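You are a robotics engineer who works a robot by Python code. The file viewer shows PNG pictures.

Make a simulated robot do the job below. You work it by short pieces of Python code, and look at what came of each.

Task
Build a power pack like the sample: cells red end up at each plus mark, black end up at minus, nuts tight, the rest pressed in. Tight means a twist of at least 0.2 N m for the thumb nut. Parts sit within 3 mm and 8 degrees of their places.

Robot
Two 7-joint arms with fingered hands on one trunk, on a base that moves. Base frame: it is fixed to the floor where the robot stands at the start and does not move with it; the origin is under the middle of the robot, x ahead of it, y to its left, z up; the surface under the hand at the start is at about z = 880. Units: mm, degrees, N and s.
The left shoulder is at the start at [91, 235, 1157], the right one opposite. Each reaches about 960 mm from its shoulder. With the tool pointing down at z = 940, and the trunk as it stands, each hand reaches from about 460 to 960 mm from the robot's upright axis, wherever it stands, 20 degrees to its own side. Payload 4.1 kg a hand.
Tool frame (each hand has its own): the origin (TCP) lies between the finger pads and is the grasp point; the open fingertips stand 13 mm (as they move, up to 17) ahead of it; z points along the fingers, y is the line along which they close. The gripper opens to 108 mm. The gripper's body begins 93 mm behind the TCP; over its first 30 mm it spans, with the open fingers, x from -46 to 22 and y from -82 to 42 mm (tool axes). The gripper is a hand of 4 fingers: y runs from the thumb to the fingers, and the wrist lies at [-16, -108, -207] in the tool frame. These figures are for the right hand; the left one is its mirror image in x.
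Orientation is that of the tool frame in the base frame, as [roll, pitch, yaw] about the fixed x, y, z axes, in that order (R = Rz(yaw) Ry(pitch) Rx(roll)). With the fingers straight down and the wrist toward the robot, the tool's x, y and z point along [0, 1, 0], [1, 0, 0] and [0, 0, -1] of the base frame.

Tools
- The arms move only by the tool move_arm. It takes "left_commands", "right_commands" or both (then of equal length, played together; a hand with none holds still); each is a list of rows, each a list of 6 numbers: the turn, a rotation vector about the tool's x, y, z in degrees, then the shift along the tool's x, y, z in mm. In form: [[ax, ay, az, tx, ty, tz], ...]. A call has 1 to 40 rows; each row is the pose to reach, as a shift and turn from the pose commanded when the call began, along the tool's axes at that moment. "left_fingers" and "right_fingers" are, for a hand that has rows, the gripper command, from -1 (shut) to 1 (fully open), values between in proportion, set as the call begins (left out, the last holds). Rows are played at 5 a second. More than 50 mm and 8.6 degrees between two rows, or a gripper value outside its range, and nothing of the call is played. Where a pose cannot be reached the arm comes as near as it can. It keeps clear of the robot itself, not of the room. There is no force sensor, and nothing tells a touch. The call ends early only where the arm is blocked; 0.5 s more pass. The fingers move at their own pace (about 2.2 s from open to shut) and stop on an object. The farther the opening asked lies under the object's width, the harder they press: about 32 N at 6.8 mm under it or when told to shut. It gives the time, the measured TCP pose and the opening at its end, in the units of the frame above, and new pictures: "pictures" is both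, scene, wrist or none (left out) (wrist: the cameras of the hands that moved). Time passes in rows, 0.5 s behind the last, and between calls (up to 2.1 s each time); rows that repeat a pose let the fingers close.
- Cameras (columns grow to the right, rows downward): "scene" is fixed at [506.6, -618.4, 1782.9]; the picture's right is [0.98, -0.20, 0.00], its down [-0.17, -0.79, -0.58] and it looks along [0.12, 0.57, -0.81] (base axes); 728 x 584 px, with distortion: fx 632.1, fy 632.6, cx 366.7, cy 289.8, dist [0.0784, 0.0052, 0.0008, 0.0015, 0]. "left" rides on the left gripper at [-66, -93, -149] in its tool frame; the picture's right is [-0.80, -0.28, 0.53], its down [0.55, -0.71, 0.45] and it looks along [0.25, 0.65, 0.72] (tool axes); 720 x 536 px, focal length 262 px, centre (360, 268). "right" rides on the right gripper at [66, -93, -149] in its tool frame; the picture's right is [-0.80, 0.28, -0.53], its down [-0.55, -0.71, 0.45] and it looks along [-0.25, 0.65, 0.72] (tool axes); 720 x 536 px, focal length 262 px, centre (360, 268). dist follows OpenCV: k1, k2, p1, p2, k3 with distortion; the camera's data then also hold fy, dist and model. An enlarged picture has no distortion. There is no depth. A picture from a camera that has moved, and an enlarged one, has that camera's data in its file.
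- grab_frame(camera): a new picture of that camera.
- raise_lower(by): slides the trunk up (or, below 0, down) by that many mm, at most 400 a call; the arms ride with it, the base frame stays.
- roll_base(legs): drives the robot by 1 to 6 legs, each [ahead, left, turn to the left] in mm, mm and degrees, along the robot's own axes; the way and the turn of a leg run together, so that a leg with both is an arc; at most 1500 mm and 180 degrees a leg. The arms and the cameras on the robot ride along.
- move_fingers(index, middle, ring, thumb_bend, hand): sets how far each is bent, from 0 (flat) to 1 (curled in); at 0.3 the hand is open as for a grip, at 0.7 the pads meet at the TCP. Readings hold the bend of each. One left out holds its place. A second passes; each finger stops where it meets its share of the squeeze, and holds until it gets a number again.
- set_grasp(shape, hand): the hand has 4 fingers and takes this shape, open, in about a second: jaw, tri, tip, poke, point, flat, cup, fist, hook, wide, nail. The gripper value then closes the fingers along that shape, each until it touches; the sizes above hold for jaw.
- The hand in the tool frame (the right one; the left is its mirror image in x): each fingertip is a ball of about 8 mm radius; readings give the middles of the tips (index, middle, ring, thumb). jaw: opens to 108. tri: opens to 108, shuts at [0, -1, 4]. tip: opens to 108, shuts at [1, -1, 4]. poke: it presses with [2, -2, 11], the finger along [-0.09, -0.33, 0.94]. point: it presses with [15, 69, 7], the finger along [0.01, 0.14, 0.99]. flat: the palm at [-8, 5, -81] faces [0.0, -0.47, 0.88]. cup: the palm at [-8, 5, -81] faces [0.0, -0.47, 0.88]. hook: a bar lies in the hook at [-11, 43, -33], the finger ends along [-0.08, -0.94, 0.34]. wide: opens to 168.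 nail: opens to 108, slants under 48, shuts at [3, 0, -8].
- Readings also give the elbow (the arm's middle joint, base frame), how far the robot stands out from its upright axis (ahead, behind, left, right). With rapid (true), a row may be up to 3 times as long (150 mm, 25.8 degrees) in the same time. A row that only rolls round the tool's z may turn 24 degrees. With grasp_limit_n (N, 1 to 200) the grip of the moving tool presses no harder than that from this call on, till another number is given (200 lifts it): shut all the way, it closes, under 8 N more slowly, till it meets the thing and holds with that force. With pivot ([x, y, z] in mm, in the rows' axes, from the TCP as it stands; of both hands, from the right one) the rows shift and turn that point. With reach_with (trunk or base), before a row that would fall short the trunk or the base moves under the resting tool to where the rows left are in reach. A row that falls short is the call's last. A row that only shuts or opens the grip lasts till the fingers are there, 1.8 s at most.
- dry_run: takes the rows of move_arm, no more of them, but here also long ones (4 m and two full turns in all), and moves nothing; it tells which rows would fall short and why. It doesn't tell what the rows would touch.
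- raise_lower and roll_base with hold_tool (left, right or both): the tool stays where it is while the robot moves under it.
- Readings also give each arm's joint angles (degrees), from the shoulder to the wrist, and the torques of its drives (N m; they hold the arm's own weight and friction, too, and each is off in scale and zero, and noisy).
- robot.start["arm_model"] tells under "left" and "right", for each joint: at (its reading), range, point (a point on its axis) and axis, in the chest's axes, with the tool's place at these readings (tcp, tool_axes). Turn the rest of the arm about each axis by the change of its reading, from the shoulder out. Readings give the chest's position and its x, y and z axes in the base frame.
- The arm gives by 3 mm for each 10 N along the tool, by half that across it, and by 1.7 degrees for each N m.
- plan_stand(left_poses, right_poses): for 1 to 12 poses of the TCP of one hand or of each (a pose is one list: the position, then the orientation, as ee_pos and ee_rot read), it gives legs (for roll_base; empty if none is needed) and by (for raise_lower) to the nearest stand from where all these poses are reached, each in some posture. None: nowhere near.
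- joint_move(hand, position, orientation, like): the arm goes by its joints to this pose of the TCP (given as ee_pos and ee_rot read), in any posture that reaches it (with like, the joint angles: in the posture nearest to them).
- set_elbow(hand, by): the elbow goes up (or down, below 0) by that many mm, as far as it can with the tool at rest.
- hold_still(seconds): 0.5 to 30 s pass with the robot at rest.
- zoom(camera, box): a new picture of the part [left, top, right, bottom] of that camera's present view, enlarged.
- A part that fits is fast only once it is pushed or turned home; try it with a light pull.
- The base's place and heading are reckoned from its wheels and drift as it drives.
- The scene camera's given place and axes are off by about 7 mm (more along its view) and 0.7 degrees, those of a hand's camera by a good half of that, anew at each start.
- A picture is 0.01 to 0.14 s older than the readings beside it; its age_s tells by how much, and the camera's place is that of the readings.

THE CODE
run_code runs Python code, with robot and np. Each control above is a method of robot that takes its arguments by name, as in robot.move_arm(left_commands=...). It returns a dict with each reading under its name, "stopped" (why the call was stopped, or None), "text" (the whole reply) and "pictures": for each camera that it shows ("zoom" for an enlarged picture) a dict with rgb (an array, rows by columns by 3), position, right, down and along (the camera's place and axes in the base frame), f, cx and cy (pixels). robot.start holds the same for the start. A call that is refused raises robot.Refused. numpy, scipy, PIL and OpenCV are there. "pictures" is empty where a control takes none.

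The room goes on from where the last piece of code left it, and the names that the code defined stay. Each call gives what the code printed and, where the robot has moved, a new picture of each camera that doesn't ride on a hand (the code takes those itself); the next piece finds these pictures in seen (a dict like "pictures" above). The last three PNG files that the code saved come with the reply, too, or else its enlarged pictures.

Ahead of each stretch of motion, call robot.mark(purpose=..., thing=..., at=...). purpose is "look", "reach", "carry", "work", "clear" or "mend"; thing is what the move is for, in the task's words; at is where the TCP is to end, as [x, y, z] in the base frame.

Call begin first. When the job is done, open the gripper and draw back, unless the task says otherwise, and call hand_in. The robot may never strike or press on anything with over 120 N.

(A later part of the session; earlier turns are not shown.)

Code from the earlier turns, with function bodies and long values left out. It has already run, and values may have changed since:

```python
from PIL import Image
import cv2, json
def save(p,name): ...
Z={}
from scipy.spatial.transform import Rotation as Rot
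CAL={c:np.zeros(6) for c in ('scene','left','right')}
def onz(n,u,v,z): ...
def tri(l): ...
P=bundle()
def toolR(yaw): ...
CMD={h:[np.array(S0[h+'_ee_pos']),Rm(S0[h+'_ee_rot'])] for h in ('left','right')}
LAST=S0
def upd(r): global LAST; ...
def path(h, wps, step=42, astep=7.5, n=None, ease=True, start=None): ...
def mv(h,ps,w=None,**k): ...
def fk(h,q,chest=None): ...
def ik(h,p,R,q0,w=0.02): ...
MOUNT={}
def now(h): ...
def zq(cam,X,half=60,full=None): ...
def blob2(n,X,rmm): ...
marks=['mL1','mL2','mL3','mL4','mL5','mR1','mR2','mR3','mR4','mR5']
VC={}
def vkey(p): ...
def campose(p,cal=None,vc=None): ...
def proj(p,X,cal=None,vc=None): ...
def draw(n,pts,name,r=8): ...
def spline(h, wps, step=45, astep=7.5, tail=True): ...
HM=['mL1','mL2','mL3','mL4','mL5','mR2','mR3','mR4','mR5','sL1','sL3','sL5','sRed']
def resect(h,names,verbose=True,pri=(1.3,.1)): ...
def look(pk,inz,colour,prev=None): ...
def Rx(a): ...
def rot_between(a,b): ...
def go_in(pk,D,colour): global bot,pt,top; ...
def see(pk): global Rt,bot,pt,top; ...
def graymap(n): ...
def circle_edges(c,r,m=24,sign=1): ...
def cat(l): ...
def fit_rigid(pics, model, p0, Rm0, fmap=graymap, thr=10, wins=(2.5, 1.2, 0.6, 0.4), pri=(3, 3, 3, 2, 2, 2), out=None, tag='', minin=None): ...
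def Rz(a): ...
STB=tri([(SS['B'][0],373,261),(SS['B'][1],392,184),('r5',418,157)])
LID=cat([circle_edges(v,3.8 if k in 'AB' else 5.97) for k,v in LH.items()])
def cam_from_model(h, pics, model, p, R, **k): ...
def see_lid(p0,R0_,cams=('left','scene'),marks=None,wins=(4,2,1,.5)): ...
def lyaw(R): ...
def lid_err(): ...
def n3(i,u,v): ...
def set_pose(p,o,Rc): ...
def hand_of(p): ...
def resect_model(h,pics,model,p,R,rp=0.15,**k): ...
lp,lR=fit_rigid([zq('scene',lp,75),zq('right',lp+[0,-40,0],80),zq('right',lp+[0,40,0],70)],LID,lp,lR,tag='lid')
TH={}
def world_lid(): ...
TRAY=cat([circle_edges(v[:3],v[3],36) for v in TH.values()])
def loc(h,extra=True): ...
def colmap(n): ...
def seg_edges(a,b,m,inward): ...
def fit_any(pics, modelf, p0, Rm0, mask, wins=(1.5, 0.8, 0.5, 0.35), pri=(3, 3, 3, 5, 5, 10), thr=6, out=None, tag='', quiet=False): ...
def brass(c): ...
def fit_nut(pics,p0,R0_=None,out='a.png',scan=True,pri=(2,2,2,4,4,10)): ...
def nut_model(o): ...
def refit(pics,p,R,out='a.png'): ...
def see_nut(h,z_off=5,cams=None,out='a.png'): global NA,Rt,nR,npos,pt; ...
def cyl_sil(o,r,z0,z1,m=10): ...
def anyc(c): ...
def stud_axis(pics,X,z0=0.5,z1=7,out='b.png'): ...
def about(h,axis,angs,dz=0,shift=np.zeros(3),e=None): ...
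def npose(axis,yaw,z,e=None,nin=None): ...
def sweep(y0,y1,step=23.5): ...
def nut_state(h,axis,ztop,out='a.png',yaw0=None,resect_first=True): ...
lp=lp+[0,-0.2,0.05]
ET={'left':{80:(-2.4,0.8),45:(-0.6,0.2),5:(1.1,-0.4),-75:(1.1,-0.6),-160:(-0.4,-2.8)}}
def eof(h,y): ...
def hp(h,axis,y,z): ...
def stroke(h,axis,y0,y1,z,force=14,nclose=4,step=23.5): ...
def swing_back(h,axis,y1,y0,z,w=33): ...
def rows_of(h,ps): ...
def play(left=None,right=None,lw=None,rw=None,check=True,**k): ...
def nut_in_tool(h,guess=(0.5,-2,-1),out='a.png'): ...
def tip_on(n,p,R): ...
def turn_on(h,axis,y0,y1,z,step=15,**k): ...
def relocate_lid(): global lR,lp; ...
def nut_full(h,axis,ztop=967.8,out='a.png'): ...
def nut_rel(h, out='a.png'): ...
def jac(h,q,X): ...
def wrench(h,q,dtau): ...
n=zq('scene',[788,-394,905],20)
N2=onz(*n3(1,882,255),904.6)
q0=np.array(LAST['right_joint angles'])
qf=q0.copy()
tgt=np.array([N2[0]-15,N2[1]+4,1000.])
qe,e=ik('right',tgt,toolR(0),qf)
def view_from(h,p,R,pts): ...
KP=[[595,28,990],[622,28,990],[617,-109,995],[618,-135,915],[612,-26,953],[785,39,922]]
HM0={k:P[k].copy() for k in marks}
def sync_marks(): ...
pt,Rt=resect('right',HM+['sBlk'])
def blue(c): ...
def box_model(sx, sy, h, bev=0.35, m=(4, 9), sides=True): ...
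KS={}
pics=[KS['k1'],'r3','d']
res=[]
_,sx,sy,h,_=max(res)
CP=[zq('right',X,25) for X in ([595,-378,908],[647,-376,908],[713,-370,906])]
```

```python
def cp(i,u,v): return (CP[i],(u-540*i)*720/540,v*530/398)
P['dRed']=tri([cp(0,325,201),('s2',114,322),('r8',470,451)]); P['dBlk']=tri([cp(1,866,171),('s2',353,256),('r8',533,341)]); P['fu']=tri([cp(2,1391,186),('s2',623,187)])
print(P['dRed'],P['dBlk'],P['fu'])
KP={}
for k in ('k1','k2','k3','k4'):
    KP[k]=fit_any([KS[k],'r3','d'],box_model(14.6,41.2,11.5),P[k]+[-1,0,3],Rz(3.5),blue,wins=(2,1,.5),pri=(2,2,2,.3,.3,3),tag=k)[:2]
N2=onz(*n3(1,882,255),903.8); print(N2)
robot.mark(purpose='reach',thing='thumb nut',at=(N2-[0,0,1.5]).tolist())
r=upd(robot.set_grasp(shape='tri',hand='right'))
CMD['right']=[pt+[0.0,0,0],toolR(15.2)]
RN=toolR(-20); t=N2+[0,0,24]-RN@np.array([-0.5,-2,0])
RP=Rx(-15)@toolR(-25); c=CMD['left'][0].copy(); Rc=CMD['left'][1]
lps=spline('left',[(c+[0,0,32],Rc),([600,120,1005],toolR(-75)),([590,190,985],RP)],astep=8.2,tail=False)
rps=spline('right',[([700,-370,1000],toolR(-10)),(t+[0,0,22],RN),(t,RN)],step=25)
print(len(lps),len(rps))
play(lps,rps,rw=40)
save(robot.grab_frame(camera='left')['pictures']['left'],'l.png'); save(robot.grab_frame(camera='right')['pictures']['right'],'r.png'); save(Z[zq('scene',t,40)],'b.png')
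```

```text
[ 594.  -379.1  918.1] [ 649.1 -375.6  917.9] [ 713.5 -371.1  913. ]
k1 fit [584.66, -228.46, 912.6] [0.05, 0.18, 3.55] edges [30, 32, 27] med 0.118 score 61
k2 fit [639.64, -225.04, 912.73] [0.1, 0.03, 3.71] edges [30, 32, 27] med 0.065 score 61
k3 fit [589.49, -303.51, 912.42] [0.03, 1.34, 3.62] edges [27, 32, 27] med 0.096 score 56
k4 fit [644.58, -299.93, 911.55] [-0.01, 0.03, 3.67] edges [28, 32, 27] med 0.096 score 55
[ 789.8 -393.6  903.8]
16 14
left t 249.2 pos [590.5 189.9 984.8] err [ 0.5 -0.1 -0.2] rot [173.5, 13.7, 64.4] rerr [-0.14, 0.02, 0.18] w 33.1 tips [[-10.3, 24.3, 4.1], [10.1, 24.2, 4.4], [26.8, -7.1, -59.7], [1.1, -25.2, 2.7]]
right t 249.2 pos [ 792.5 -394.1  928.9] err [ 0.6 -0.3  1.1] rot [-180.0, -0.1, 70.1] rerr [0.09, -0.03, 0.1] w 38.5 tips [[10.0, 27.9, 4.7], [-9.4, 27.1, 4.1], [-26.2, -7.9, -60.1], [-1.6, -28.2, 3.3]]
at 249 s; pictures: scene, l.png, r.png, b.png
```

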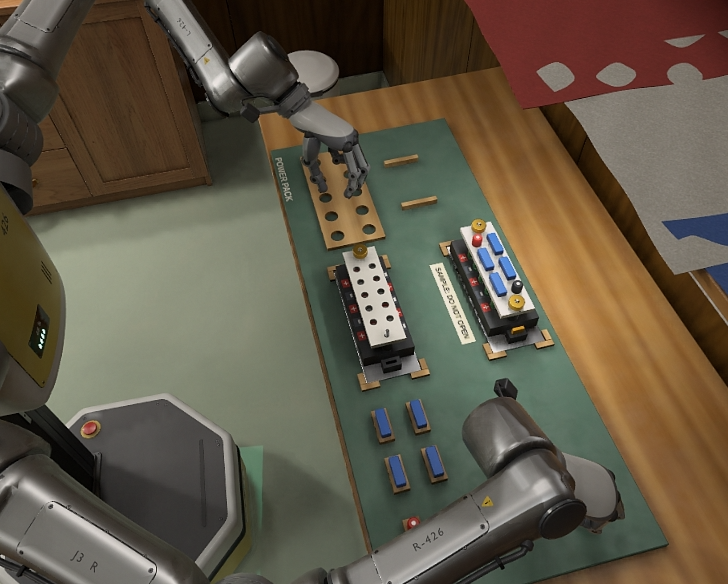

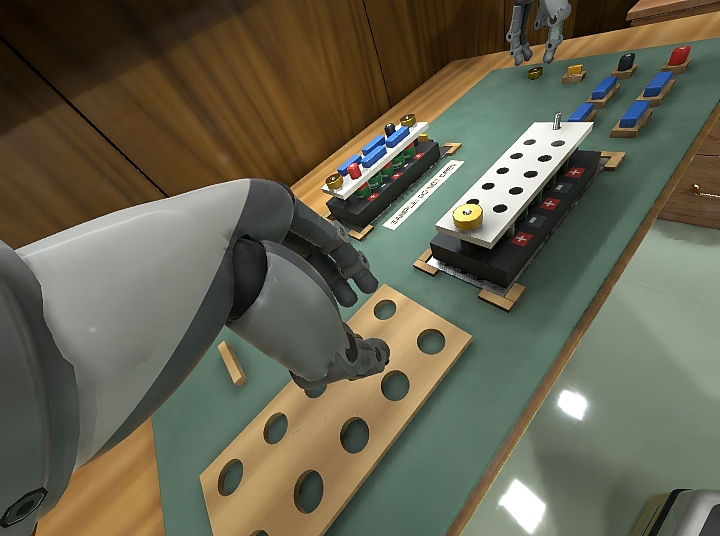

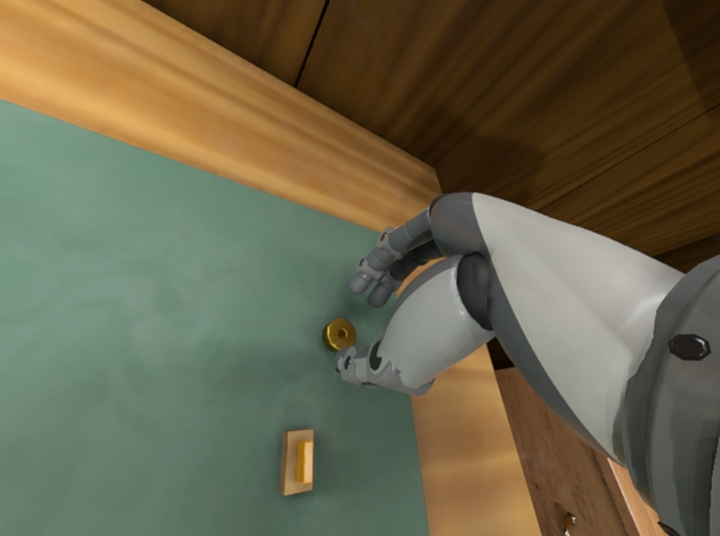

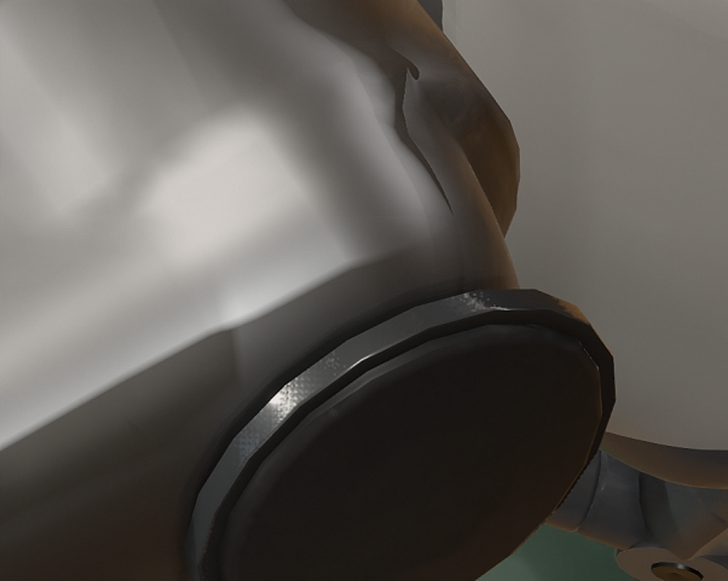

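```python
sync_marks(); relocate_lid()
def loc_left():
    return resect_model('left',[zq('left',lp+lR@[0,y,0],45) for y in (30,-35)]+[zq('left',(TH['R5'][:3]+TH['L5'][:3])/2,70)],cat([world_lid(),TRAY]),np.zeros(3),np.eye(3),rp=.4,thr=6)
pl,Rl=loc_left()
pr,Rr=now('right'); T=pr+np.array(LAST['right_fingertips'])@Rr.T
nl=zq('left',(N2+pr)/2,32); draw(nl,list(T[[0,1,3]]),'a.png',r=7.5)
im=np.array(Image.open('a.png'))
for q in proj(Z[nl],circle_edges(N2,12.4,24)[0]): cv2.circle(im,tuple(np.round(q).astype(int)),1,(255,0,255),-1)
Image.fromarray(im).save('a.png')
nr=zq('right',pr-[0,0,8],65); draw(nr,list(T[[0,1,3]]),'b.png',r=7.5)
im=np.array(Image.open('b.png'))
for q in proj(Z[nr],circle_edges(N2,12.4,24)[0]): cv2.circle(im,tuple(np.round(q).astype(int)),1,(255,0,255),-1)
Image.fromarray(im).save('b.png'); print(pr,T)
```

```text
holder shift [-0.42, -0.07] 0.12 8
lid fit [611.08, -25.81, 953.25] [0.41, 0.16, 3.55] edges [263] med 0.005
 fit [591.03, 192.17, 984.38] [-0.27, -0.29, -0.06] edges [166, 171, 93] med 0.057
left tcp [589.8 188.7 986.5] [173.95, 13.43, 64.47] given [590.4 190.4 985.5] arm [-0.2 -1.3  1.5]
[ 793.2 -392.5  928.7] [[ 822.8 -392.6  923.9]
 [ 815.4 -410.6  924.5]
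 [ 776.9 -414.5  988.8]
 [ 766.1 -384.4  925.4]]
at 249 s; pictures: a.png, b.png
```

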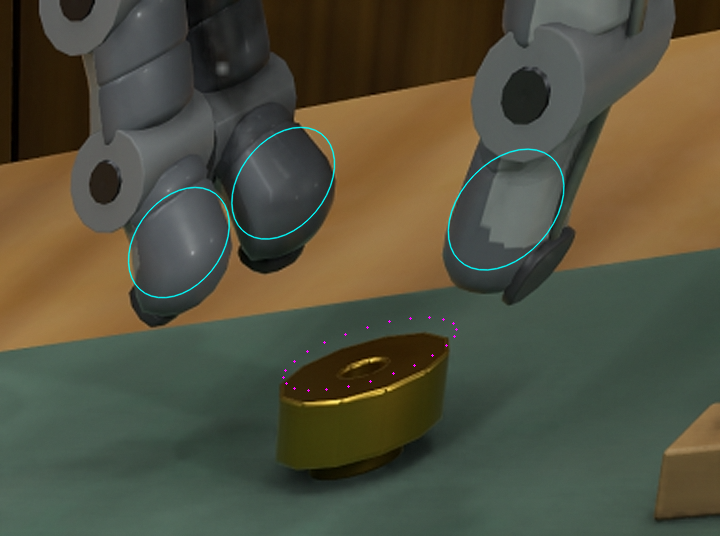

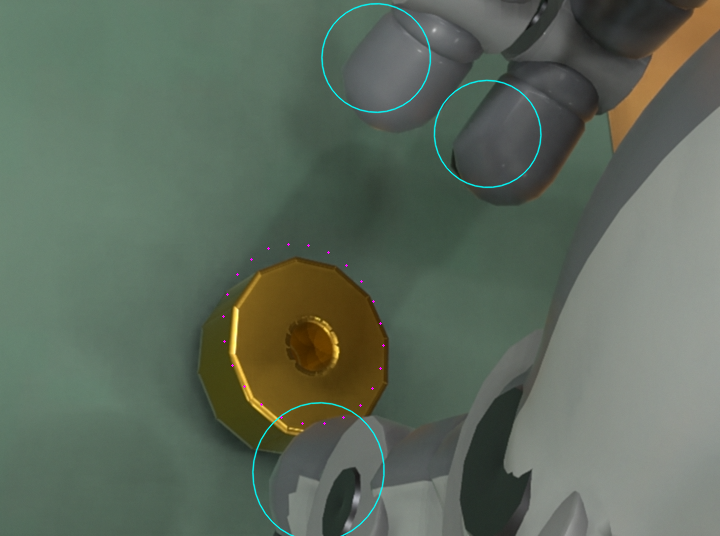

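```python
Ti=tri([(nr,398,78),(nl,180,261)]); Tm=tri([(nr,507,152),(nl,283,202)]); Nn=tri([(nr,312,346),(nl,364,368)])
s=(Ti-T[0]+Tm-T[1])/2; print('tips shift',Ti-T[0],Tm-T[1],'nut',Nn,Nn-N2)
pt=pr+s; print('nut in tool',Rr.T@(Nn-pt))
o,Rc=campose(Z[nr]); t_eff=Rr.T@(o-pt); print('camera in tool',t_eff,'left one',MOUNT['left'][0]+MOUNT['left'][1]@CAL['left'][:3])
```

```text
tips shift [ 2.1 -6.6 -5.3] [ 2.  -6.8 -5.2] nut [ 790.1 -395.8  900.9] [ 0.3 -2.2 -2.9]
nut in tool [ 1.5 -5.9 22.6]
camera in tool [  67.7  -96.8 -151.8] left one [ -62.4  -91.5 -144. ]
at 249 s; pictures: none, as the robot has not moved
```

```python
M=MOUNT['right'][1]; MOUNT['right']=(np.array([66.8,-94.4,-149.1])-M@CAL['right'][:3],M)
dv=Rr@np.array([2.0,-3.9,22.6+0.4]); c=CMD['right'][0]+dv
mv('right',path('right',[(c+[0,0,8],RN),(c,RN)],n=4),w=34)
def nut_tool(h,guess,out='a.png',zs=.7):
    p=robot.grab_frame(camera=h)['pictures'][h]; p['cam']=h; VC[vkey(p)]=np.zeros(6); pt,Rt=hand_of(p); yaw=Rot.from_matrix(Rt).as_euler('xyz',degrees=True)[2]
    X=pt+Rt@np.array(guess,float); n=zq(h,X-[0,0,3],32); pri=(2,2,zs,.3,.3,10)
    best=max((fit_any([n],nut_model,X+Rt@np.array([dx,dy,0.]),Rz(yaw+a),brass,quiet=True,wins=(1.6,.9,.5),pri=pri) for a in range(0,30,10) for dx in (-1.3,1.3) for dy in (-1.3,1.3)),key=lambda t:t[2])
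    p,R,s=fit_any([n],nut_model,best[0],best[1],brass,wins=(.5,.35),pri=pri,quiet=True,out=out)
    print('nut in tool',Rt.T@(p-pt),'score',round(s)); return Rt.T@(p-pt)
v=nut_tool('right',(-0.5,-2,-0.4))
loc_left(); save(Z[zq('left',N2,24)],'b.png')
```

```text
right t 251.1 pos [ 790.2 -391.8  905.8] err [ 1.3 -1.3  1. ] rot [-179.8, -0.2, 70.1] rerr [0.26, 0.12, 0.1] w 35.1 tips [[8.5, 25.1, 4.4], [-9.0, 25.4, 3.8], [-26.2, -7.8, -59.3], [-2.3, -24.7, 2.7]]
nut in tool [ 0.5 -3.6 -3.9] score 87
 fit [593.14, 194.49, 983.33] [-0.22, -0.28, -0.23] edges [167, 172, 91] med 0.057
left tcp [589.9 189.2 985.7] [173.95, 13.43, 64.56] given [591.5 191.8 984.5] arm [-0.1 -0.8  0.7]
at 251 s; pictures: scene, a.png, b.png
```

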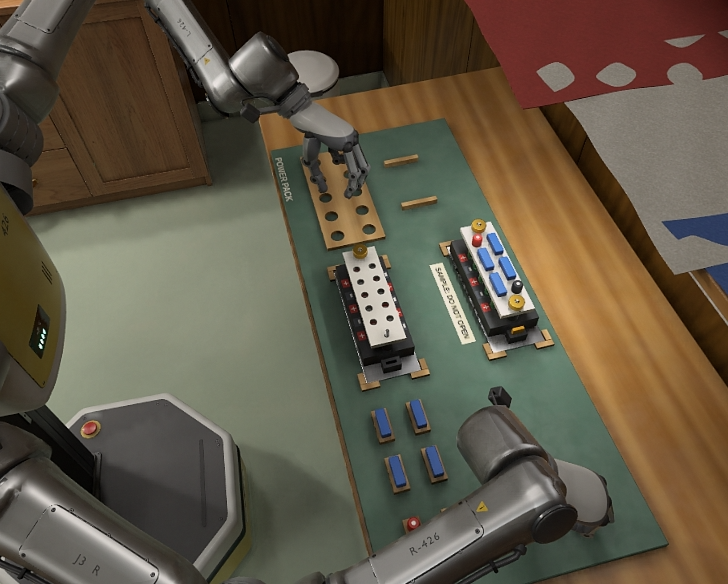

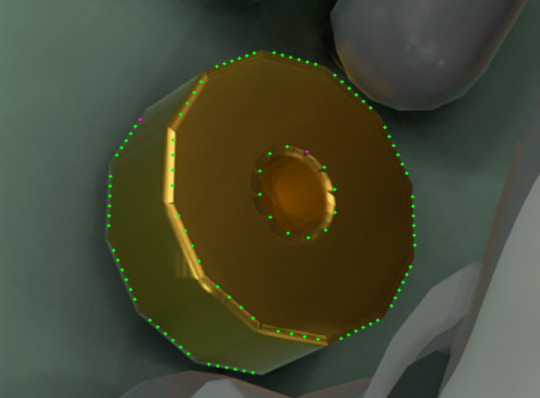

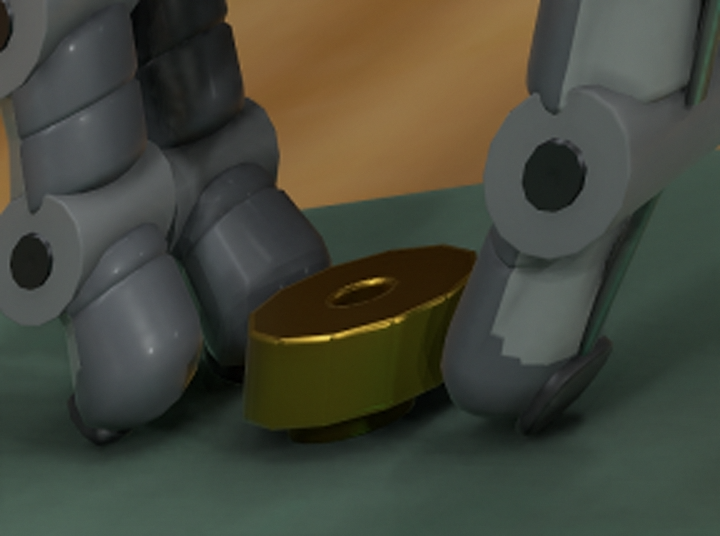

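```python
c=CMD['right'][0]+[0,0,0.3]
mv('right',[(c,RN)]*4,w=0,grasp_limit_n=12); assert 13<LAST['right_gripper_width']<22
v=nut_tool('right',(-0.7,-2,-1),zs=.05,out='b.png')
sync_marks(); relocate_lid(); loc_left()
sb=stud_axis([zq(c_,np.r_[STB[:2],958],h_) for c_,h_ in (('left',14),('scene',12))],STB,z0=1,z1=9,out='a.png'); SBX=sb+lR[:,2]*15.6; print(SBX, STB)
```

```text
right t 253.1 pos [ 790.3 -391.8  905.8] err [ 1.4 -1.3  0.7] rot [-179.8, -0.2, 70.1] rerr [0.26, 0.12, 0.1] w 17.2 tips [[10.4, 14.7, 4.1], [-10.4, 16.0, 4.0], [-27.2, -7.7, -66.7], [0.2, -17.0, 2.4]]
nut in tool [-0.4 -0.  -1. ] score 53
holder shift [-0.43, -0.07] 0.12 8
lid fit [611.14, -25.85, 953.25] [0.41, 0.16, 3.6] edges [263] med 0.003
 fit [593.15, 194.51, 983.17] [-0.23, -0.29, -0.23] edges [162, 173, 92] med 0.056
left tcp [589.9 189.1 985.8] [173.96, 13.42, 64.57] given [591.5 191.8 984.5] arm [-0.1 -0.9  0.8]
stud fit [617.06, -109.3, 953.4] [0.41, 0.16, 3.6] edges [20, 20] med 0.035 score 34
[ 617.1 -109.4  969. ] [ 617.3 -109.4  968.9]
at 253 s; pictures: scene, b.png, a.png
```

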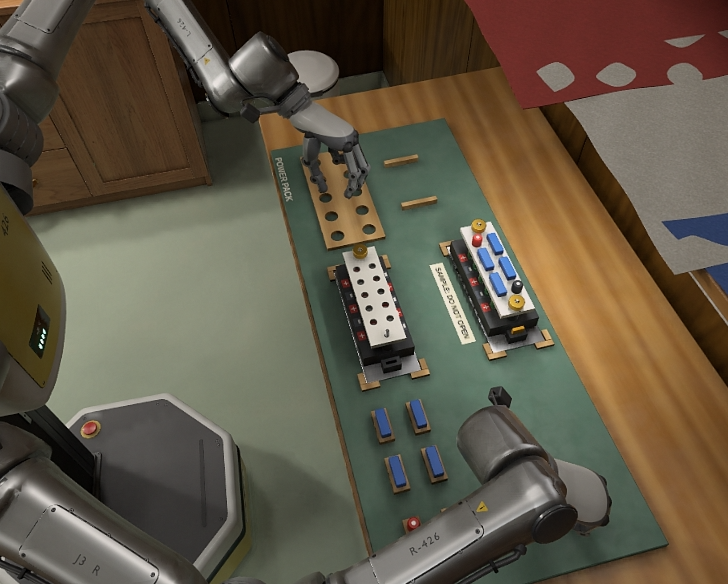

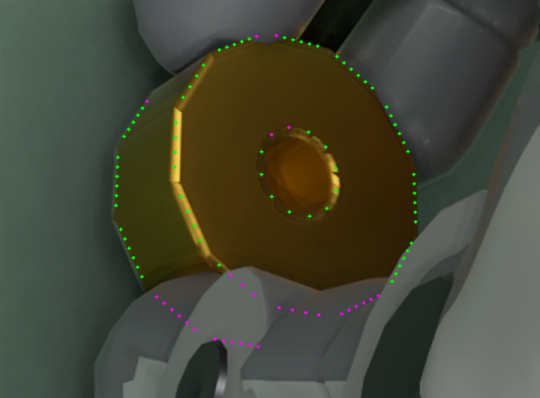

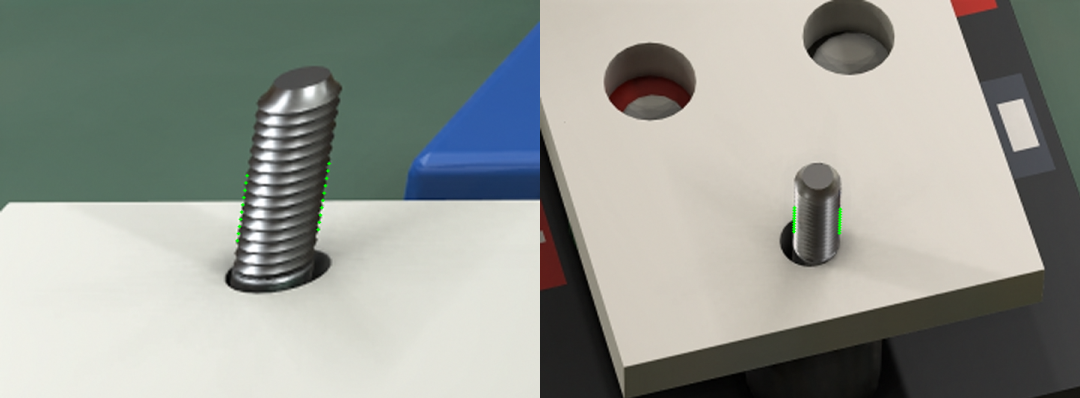

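```python
nl_=zq('left',np.r_[STB[:2],958],14); ns_=zq('scene',np.r_[STB[:2],958],12)
SBX=tri([(nl_,304*4/3,80*530/398),(ns_,278*4/3,176*530/398)]); print(SBX)
RA=toolR(22); nin=np.array([-0.4,-0.8,-1.0]); t=SBX+[0,0,18.5]-RA@nin-[0.5,-1.0,-1.0]
robot.mark(purpose='carry',thing='thumb nut',at=(t-[0,0,16]).tolist())
c=CMD['right'][0].copy(); pre=[(c+[0,0,3],RN),(c+[0,0,16],RN)]; sv=CMD['right']; CMD['right']=list(pre[-1])
ps=spline('right',[([c[0]-25,c[1]+35,985],RN),(t+[8,-14,24],toolR(18)),(t+[0,0,9],RA)],tail=False,astep=8.2); CMD['right']=sv
mv('right',pre+ps+[(t+[0,0,2],RA),(t,RA)])
def loc(h):
    pics=[zq(h,lp+lR@[0,y,0],hf) for y,hf in (((30,45),(-35,45)) if h=='left' else ((35,70),(-35,70)))]
    return resect_model(h,pics,LID,lp,lR,rp=0.4,thr=8)
pl,Rl=loc('left'); pt,Rt=loc('right')
X=pt+Rt@nin; NA=[zq('right',X-[0,0,5],34),zq('scene',X-[0,0,5],20),zq('left',X-[0,0,12],18)]
npos,nR=fit_nut(NA,X,out=None); npos,nR=refit(NA,npos,nR); print('in tool',Rt.T@(npos-pt),'foot-stud',npos+nR@[0,0,-14]-SBX)
```

```text
[ 617.  -109.4  968.9]
right t 256.5 pos [ 621.1 -106.7  987.8] err [4.  1.  0.4] rot [-179.9, -0.3, 111.9] rerr [0.24, 0.2, -0.1] w 17.9 tips [[8.6, 14.8, 3.8], [-10.4, 16.0, 4.0], [-26.8, -4.4, -71.0], [0.2, -17.0, 2.4]]
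 fit [592.02, 195.8, 984.74] [-0.09, -0.14, -0.12] edges [166, 171] med 0.031
left tcp [590.9 188.5 984.3] [173.75, 13.52, 64.41] given [591.4 192.1 984.5] arm [ 0.9 -1.5 -0.7]
 fit [623.91, -108.39, 984.17] [-0.17, -0.13, -0.06] edges [155, 166] med 0.034
right tcp [ 622.8 -108.9  985.7] [-179.87, -0.41, 112.0] given [ 623.3 -108.7  984.9] arm [ 5.7 -1.2 -1.7]
nut fit [620.78, -109.18, 988.78] [0.02, 2.46, -2.85] edges [78, 1, 56] med 0.097 score 90
nut fit [620.85, -109.14, 988.76] [0.4, 2.33, -2.87] edges [77, 0, 57] med 0.093 score 93
in tool [ 0.6 -1.9 -3. ] foot-stud [3.3 0.4 5.9]
at 256 s; pictures: scene, a.png
```

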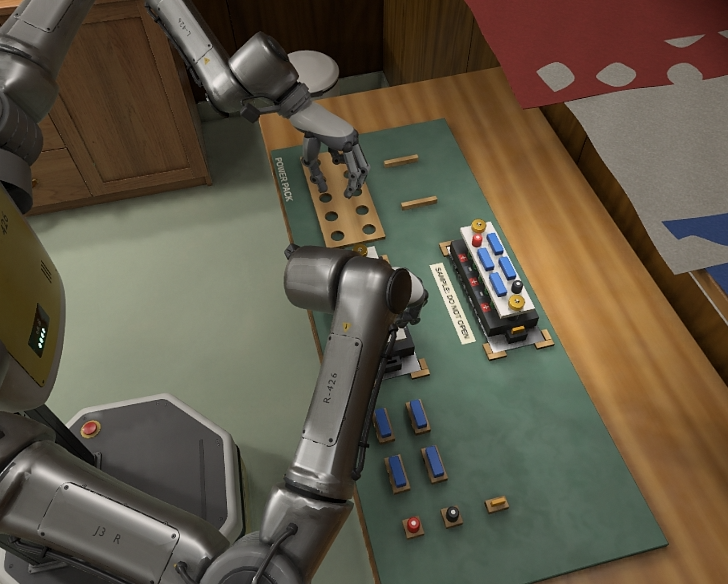

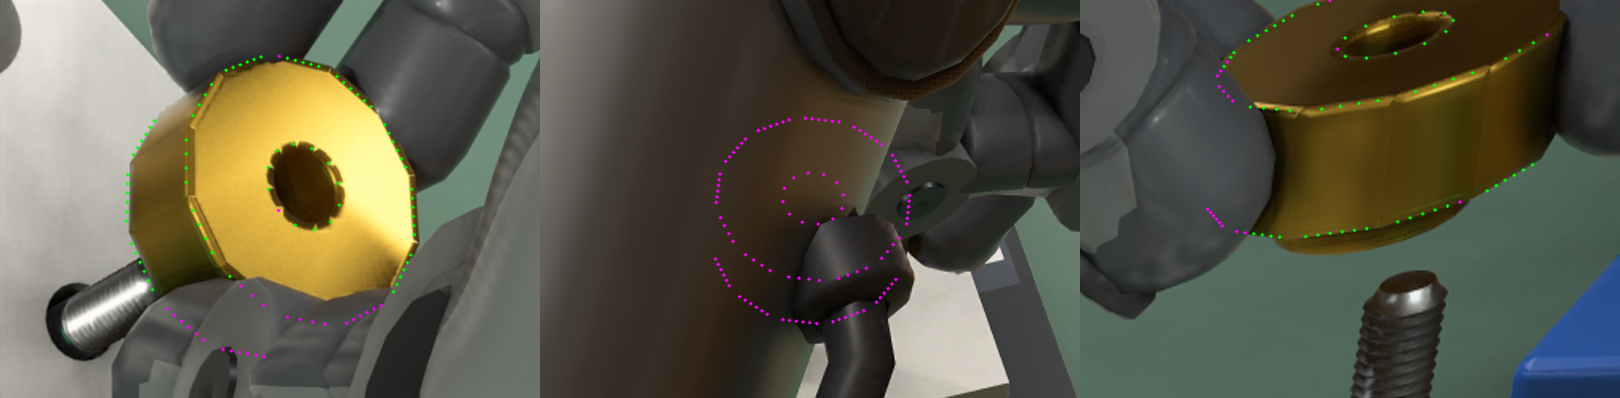

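```python
import inspect
nin=Rt.T@(npos-pt) if np.linalg.norm(pt-[622.8,-108.9,985.7])<2 else np.array([0.6,-1.9,-3.0]); print(nin, pt)
nRin=Rt.T@nR
see_nut('right',cams=('right','left'))
print('foot-tip',npos-14*nR[:,2]-SBX)
save(robot.grab_frame(camera='right')['pictures']['right'],'b.png')
save(robot.grab_frame(camera='left')['pictures']['left'],'c.png')
```

```text
[ 0.6 -1.9 -3. ] [ 622.8 -108.9  985.7]
 fit [623.92, -108.35, 984.21] [-0.22, -0.1, -0.07] edges [154, 164] med 0.034
right tcp [ 622.8 -109.   985.7] [-179.91, -0.44, 112.01] given [ 623.3 -108.7  984.9] arm [ 5.6 -1.3 -1.7]
 fit [592.01, 195.8, 984.74] [-0.09, -0.14, -0.12] edges [160, 173] med 0.031
left tcp [590.9 188.5 984.3] [173.74, 13.52, 64.41] given [591.4 192.1 984.5] arm [ 0.9 -1.5 -0.7]
nut fit [620.83, -109.1, 988.82] [0.03, 1.88, -1.71] edges [76, 79] med 0.088 score 112
in tool [ 0.6 -1.9 -3.1]
foot-tip [3.3 0.3 5.9]
at 256 s; pictures: a.png, b.png, c.png
```

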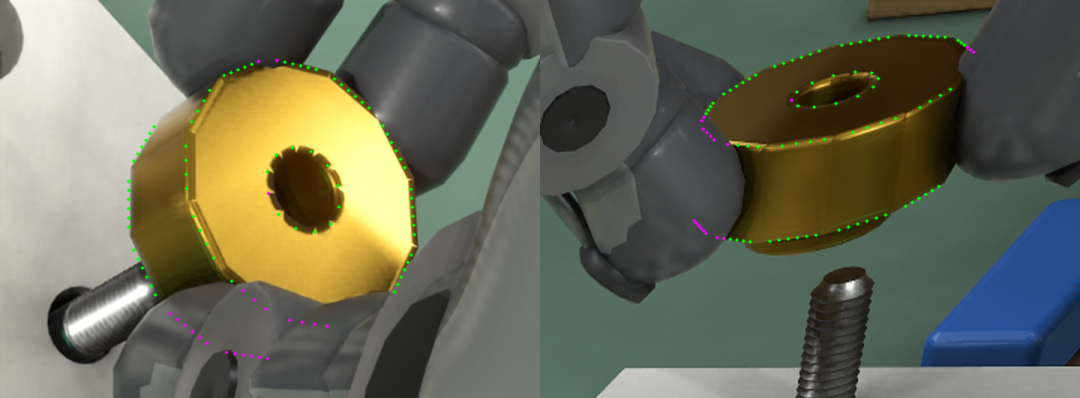

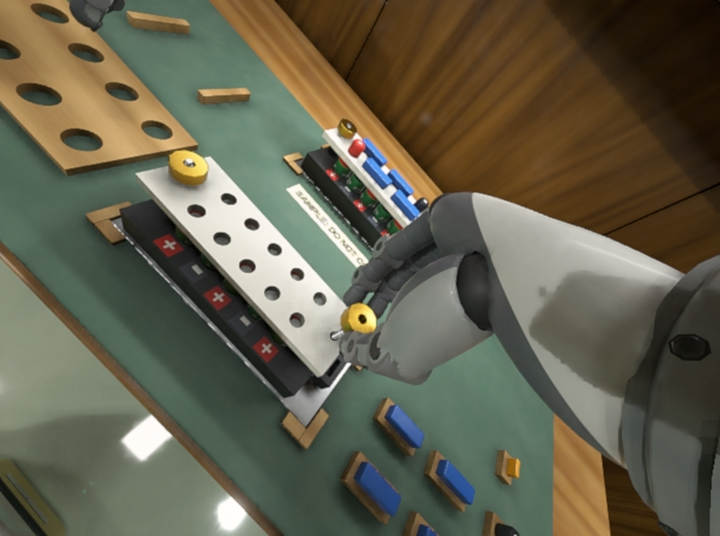

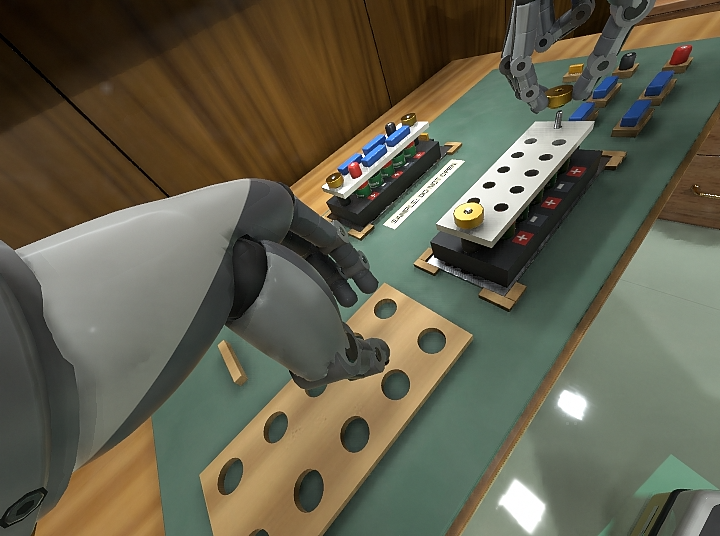

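```python
ax=(nR[:,2]+np.array([np.sin(np.radians(2.2)),0,1.]))/2; ax/=np.linalg.norm(ax)
Q=rot_between(ax,lR[:,2])
p0,R0=CMD['right']; off=pt-p0
tgt=SBX+lR[:,2]*(14+1.3)
newpt=tgt-Q@(npos-pt)
goal=(newpt-off,Q@R0)
robot.mark(purpose='carry',thing='thumb nut',at=goal[0].tolist())
mv('right',path('right',[goal],n=2)+[goal])
see_nut('right',cams=('right','left'))
print('foot-tip',npos-14*nR[:,2]-SBX)
```

```text
right t 257.6 pos [ 617.  -106.6  984. ] err [3.5 1.5 1.2] rot [178.4, 0.3, 111.9] rerr [-0.04, 0.26, -0.08] w 18.1 tips [[8.6, 14.8, 3.8], [-10.4, 16.0, 4.0], [-26.8, -4.4, -71.0], [-0.6, -18.6, 3.2]]
 fit [619.32, -110.48, 985.47] [-0.25, -0.09, 0.01] edges [156, 170] med 0.034
right tcp [ 618.8 -109.   981.6] [178.37, 0.18, 112.0] given [ 619.1 -109.8  983.6] arm [ 5.3 -0.9 -1.2]
 fit [592.02, 195.82, 984.88] [-0.08, -0.14, -0.11] edges [167, 170] med 0.03
left tcp [590.9 188.3 984.3] [173.75, 13.52, 64.39] given [591.4 192.  984.6] arm [ 0.9 -1.7 -0.7]
nut fit [616.8, -109.25, 984.71] [0.25, 0.09, -2.29] edges [77, 81] med 0.072 score 108
in tool [ 0.5 -1.9 -3.1]
foot-tip [-0.3  0.2  1.8]
at 258 s; pictures: scene, a.png
```

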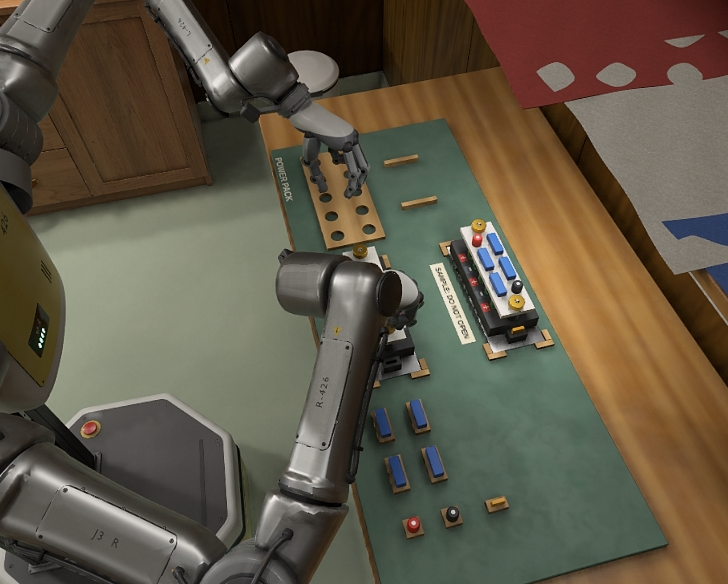

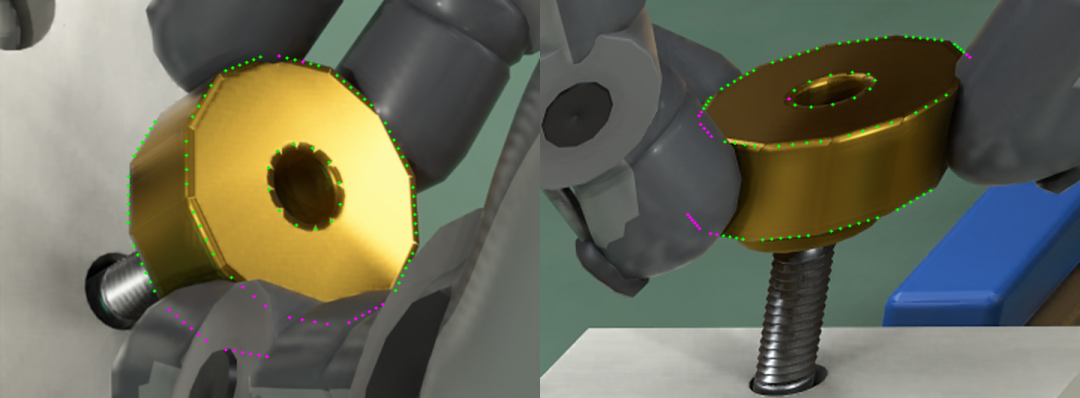

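```python
nin=Rt.T@(npos-pt); nRin=Rt.T@nR
p0,R0=CMD['right']; goal=(p0+np.array([0.2,-0.1,0])-lR[:,2]*7,R0)
robot.mark(purpose='carry',thing='thumb nut',at=goal[0].tolist())
mv('right',path('right',[goal],n=3))
see_nut('right',cams=('right','left'))
print('foot-tip',npos-14*nR[:,2]-SBX)
```

```text
right t 258.7 pos [ 617.4 -108.7  977.8] err [ 3.8 -0.6  2. ] rot [178.4, 0.3, 111.9] rerr [-0.04, 0.26, -0.08] w 18.1 tips [[8.6, 14.8, 3.8], [-10.4, 16.0, 4.0], [-26.8, -4.4, -71.0], [-0.6, -18.6, 3.2]]
 fit [619.77, -109.29, 976.67] [-0.18, -0.04, 0.02] edges [154, 162] med 0.033
right tcp [ 618.6 -109.9  975. ] [178.34, 0.21, 112.0] given [ 619.1 -109.6  975.8] arm [ 4.9 -1.7 -0.8]
 fit [591.98, 195.96, 984.82] [-0.1, -0.1, -0.12] edges [168, 168] med 0.03
left tcp [590.7 188.3 984.4] [173.71, 13.49, 64.4] given [591.4 192.1 984.6] arm [ 0.7 -1.7 -0.6]
nut fit [616.39, -110.15, 978.05] [0.78, 0.43, -2.53] edges [74, 81] med 0.093 score 107
in tool [ 0.5 -2.  -3.1]
foot-tip [-0.7 -0.6 -4.8]
at 259 s; pictures: scene, a.png
```

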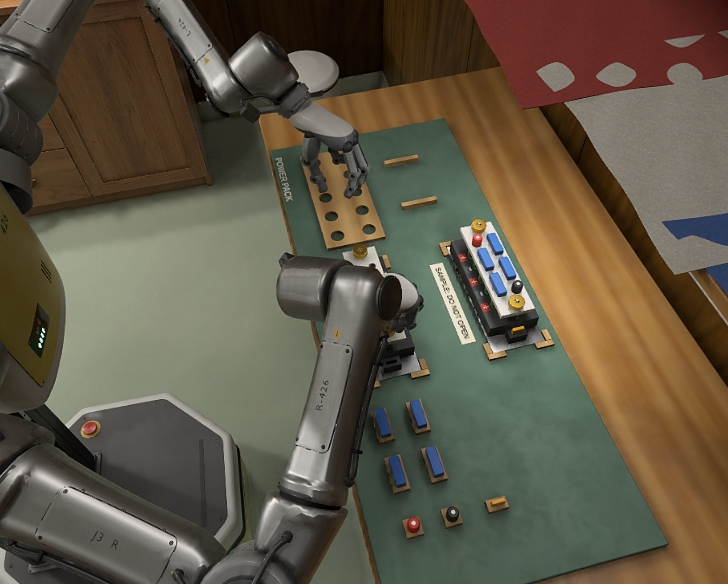

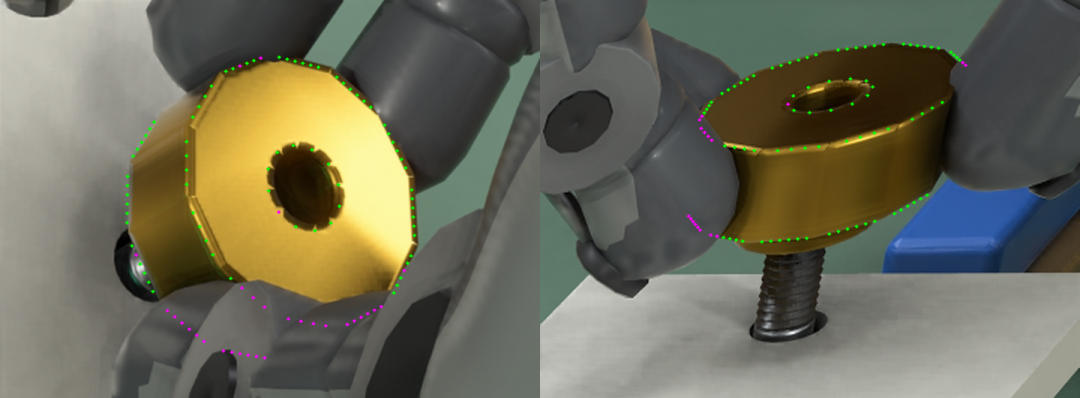

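```python
p0,R0=CMD['right']; goal=(p0+np.array([0.5,0.5,0])-lR[:,2]*8.7,R0)
robot.mark(purpose='carry',thing='thumb nut',at=goal[0].tolist())
mv('right',path('right',[goal],n=3))
see_nut('right',cams=('right','left'))
print('top-tip',npos-SBX, 'above lid',(npos-lp)@lR[:,2]); print(LAST['right_joint angles'])
```

```text
right t 259.8 pos [ 616.4 -106.9  969.8] err [2.3 0.7 2.7] rot [178.3, 0.3, 111.9] rerr [-0.0, 0.16, -0.08] w 19.0 tips [[8.6, 14.8, 3.8], [-8.9, 15.6, 4.2], [-26.8, -4.4, -71.0], [0.4, -17.2, 2.6]]
 fit [619.37, -111.36, 969.56] [-0.2, -0.06, 0.05] edges [145, 157] med 0.032
right tcp [ 618.7 -109.   967. ] [178.29, 0.21, 112.02] given [ 619.  -110.2  968.2] arm [ 4.6 -1.4 -0.2]
 fit [592.02, 195.93, 984.84] [-0.08, -0.14, -0.14] edges [167, 170] med 0.031
left tcp [590.5 188.3 984.4] [173.72, 13.52, 64.42] given [591.3 192.1 984.6] arm [ 0.5 -1.7 -0.6]
nut fit [616.91, -109.25, 970.85] [0.28, 0.16, -2.06] edges [74, 82] med 0.049 score 114
in tool [ 0.4 -1.7 -3.9]
top-tip [-0.1  0.1  2. ] above lid 18.202589193451573
[62.0, 50.2, -39.1, 107.4, -121.3, 82.7, -142.5]
at 260 s; pictures: scene, a.png
```

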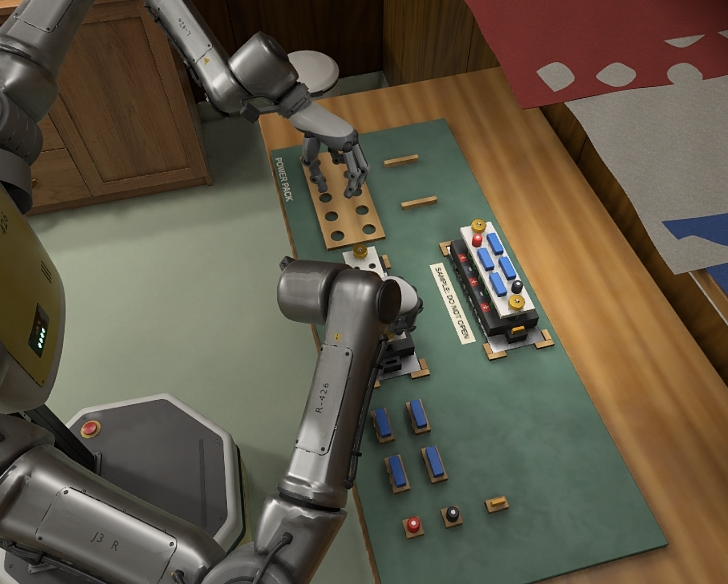

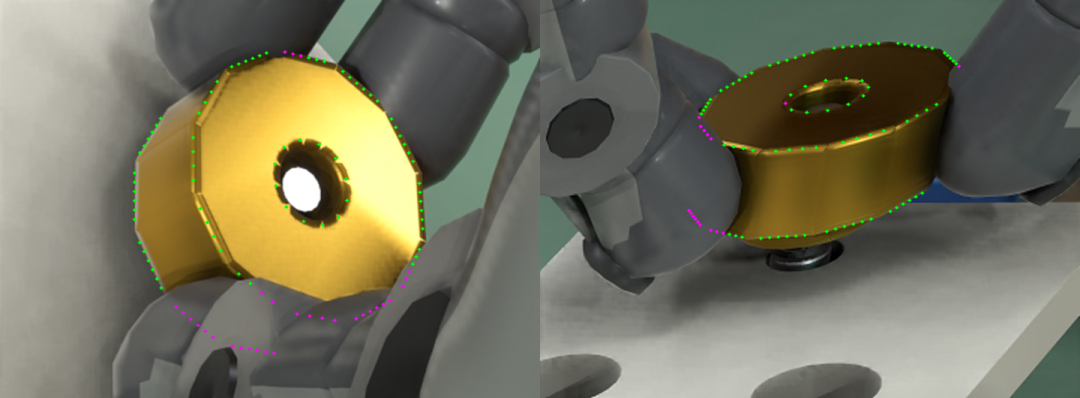

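```python
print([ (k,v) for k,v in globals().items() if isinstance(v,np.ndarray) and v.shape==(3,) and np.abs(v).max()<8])
print(robot.start['arm_model']['right'])
```

```text
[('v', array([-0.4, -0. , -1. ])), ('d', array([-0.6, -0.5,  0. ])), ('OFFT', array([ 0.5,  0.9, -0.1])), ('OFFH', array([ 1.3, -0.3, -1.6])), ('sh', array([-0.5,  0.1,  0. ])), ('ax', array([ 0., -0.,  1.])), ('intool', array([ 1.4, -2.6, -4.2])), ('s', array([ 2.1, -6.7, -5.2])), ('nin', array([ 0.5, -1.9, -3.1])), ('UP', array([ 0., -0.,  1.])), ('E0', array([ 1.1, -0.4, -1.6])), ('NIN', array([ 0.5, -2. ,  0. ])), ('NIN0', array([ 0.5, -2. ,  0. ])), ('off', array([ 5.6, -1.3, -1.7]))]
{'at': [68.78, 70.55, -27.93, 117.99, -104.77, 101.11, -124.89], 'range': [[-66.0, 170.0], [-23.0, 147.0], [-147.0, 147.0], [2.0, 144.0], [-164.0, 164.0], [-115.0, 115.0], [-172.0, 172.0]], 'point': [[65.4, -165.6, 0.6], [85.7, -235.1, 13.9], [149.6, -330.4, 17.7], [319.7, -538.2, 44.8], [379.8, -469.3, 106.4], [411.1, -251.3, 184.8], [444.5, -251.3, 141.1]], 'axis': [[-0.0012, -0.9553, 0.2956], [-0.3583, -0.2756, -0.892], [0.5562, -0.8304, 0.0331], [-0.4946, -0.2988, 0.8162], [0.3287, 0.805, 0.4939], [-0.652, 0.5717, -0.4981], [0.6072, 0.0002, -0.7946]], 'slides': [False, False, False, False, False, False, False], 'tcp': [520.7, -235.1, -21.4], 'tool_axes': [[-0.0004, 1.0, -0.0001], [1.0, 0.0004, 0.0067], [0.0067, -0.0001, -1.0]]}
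at 260 s; pictures: none, as the robot has not moved
```

```python
SB2=np.array([616.95,-109.3,0])
ET['right']={22:(4.9,-1.4),-30:(3.8,-1.8)}
p0,R0=CMD['right']; 
ys=sweep(22,-35,8.2); rows=[]
tilt=Rot.from_matrix(toolR(22).T@R0).as_rotvec()
for y in ys:
    f=(22-y)/57
    pz,Rz_=npose(SB2,y,967.0-0.6*f,eof('right',y),np.array([0.4-0.4*f,-1.8,0]))
    rows.append((pz,Rz_@Rot.from_rotvec(tilt*(1-f)).as_matrix()))
print(p0,rows[0][0],rows[-1][0])
assert np.linalg.norm(rows[0][0]-p0)<2.2
robot.mark(purpose='work',thing='thumb nut',at=rows[-1][0].tolist())
mv('right',rows)
nin=np.array([0.3,-1.8,-4.]); nRin=Rt.T@nR
see_nut('right',cams=('right','left'))
print('top-tip',npos-SBX, 'above lid',(npos-lp)@lR[:,2]); print(LAST['right_joint angles'])
```

```text
[ 614.1 -107.6  967.1] [ 614.  -107.7  968.6] [ 614.6 -108.5  968. ]
right t 261.9 pos [ 619.  -106.4  969.7] err [4.4 2.1 1.7] rot [180.0, -0.1, 54.8] rerr [0.08, -0.06, -0.2] w 18.9 tips [[9.1, 14.6, 3.6], [-8.4, 15.3, 3.5], [-26.8, -4.4, -71.0], [0.4, -18.4, 3.2]]
 fit [618.0, -106.73, 967.75] [-0.11, -0.44, -0.09] edges [88, 129] med 0.03
right tcp [ 618.6 -110.9  967.3] [-179.59, 0.14, 55.03] given [ 618.3 -108.8  967.5] arm [ 4.  -2.4 -0.7]
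 fit [590.62, 194.18, 983.48] [-0.07, -0.08, -0.14] edges [166, 165] med 0.031
left tcp [591.  188.9 985. ] [173.75, 13.56, 64.41] given [590.8 191.5 984.3] arm [ 1.  -1.1  0. ]
nut fit [617.32, -109.93, 970.24] [2.01, 0.64, -57.13] edges [70, 59] med 0.081 score 96
in tool [ 0.  -1.7 -3. ]
top-tip [ 0.3 -0.6  1.3] above lid 17.598950986308743
[83.1, 44.2, -63.4, 101.7, -123.4, 107.6, -78.8]
at 262 s; pictures: scene, a.png
```

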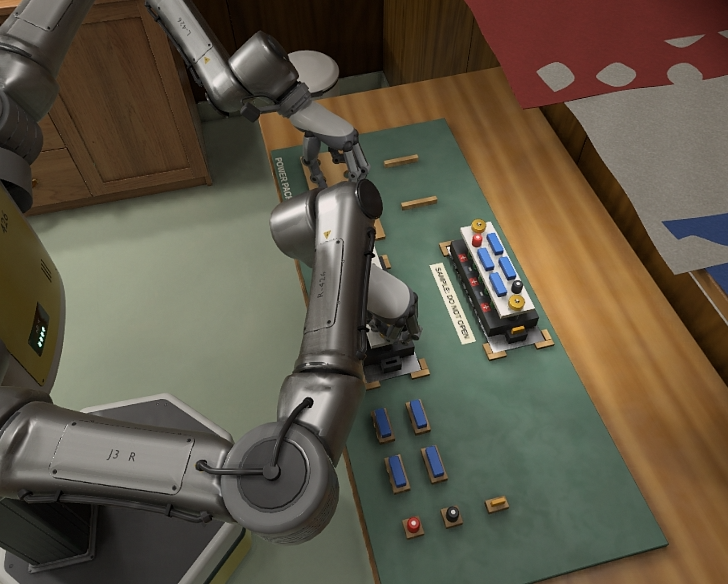

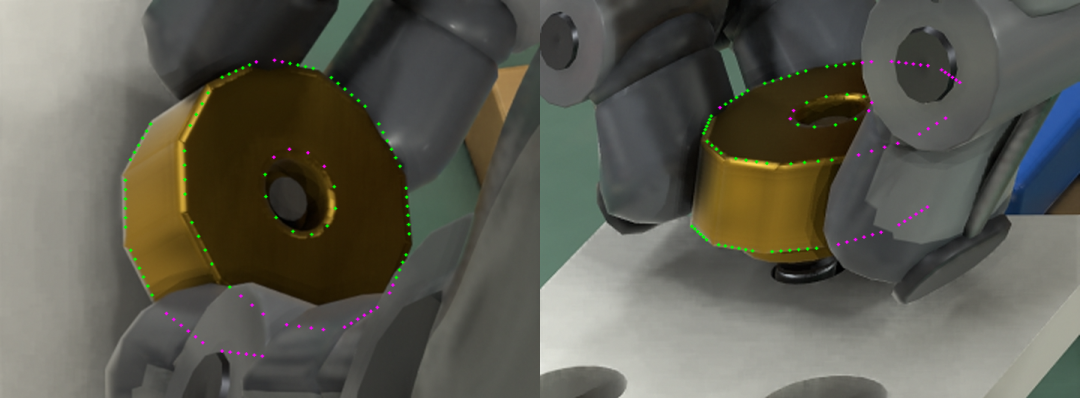

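```python
NIN=np.array([0.,-1.8,0]); ET['right']={22:(4.9,-1.4),-35:(4.1,-2.4),-90:(3.8,-2.6)}
def eof(h,y):
    ks=sorted(ET[h]); return np.array([np.interp(y,ks,[ET[h][k][i] for k in ks]) for i in (0,1)]+[-1.6 if h=='left' else -1.0])
print(CMD['right'][0],hp('right',SB2,-35,966.8)[0])
for yy in (-135,-150,-165):
    print(yy,robot.dry_run(right_commands=rows_of('right',[hp('right',SB2,y,966.5) for y in sweep(-35,yy,20)]))['text'][:300])
turn_on('right',SB2,-35,-90,966.4,step=20)
nin=np.array([0.,-1.8,-3.5]); nRin=Rt.T@nR
see_nut('right',cams=('right','left'))
print('top-tip',npos-SBX, 'above lid',(npos-lp)@lR[:,2]); print(LAST['right_joint angles'],LAST['right_elbow'])
```

```text
[ 614.6 -108.5  968. ] [ 614.3 -107.9  967.8]
-135 every row is in reach
right fingertips at the last pose, as now bent (base frame): [[611.0, -124.0, 964.0], [596.0, -113.0, 965.0], [598.0, -86.0, 1039.0], [627.0, -96.0, 965.0]]
-150 every row is in reach
right fingertips at the last pose, as now bent (base frame): [[606.0, -123.0, 964.0], [596.0, -108.0, 965.0], [604.0, -83.0, 1039.0], [630.0, -99.0, 965.0]]
-165 every row is in reach
right fingertips at the last pose, as now bent (base frame): [[603.0, -120.0, 964.0], [596.0, -103.0, 965.0], [611.0, -80.0, 1039.0], [631.0, -103.0, 965.0]]
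right t 263.2 pos [ 618.6 -106.6  969.5] err [5.4 1.9 2.1] rot [179.8, -0.3, -0.4] rerr [-0.2, -0.3, -0.4] w 18.3 tips [[9.3, 15.3, 3.4], [-10.3, 14.8, 3.9], [-26.8, -4.4, -71.0], [-0.7, -16.7, 3.4]]
[22.92, 8.18, 6.36, -1.7, 0.97, 1.61, -0.16]
 fit [611.91, -106.35, 969.5] [-0.19, -0.22, -0.24] edges [92] med 0.024
right tcp [ 614.7 -111.3  966.4] [-179.96, 0.24, -0.14] given [ 613.3 -108.8  968. ] arm [ 1.5 -2.8 -1. ]
 fit [590.73, 194.44, 983.56] [-0.06, -0.07, -0.15] edges [166, 161] med 0.031
left tcp [591.4 188.8 984.4] [173.72, 13.57, 64.42] given [591.  191.6 984. ] arm [ 1.4 -1.2 -0.6]
nut fit [616.88, -109.57, 970.56] [1.63, 1.01, -104.24] edges [77, 45] med 0.061 score 97
in tool [ 2.2 -1.8 -4.1]
top-tip [-0.2 -0.2  1.7] above lid 17.920301071095295
[101.3, 34.9, -92.0, 77.7, -90.4, 110.7, -31.6] [460.7, -291.4, 1254.2]
at 263 s; pictures: scene, a.png
```

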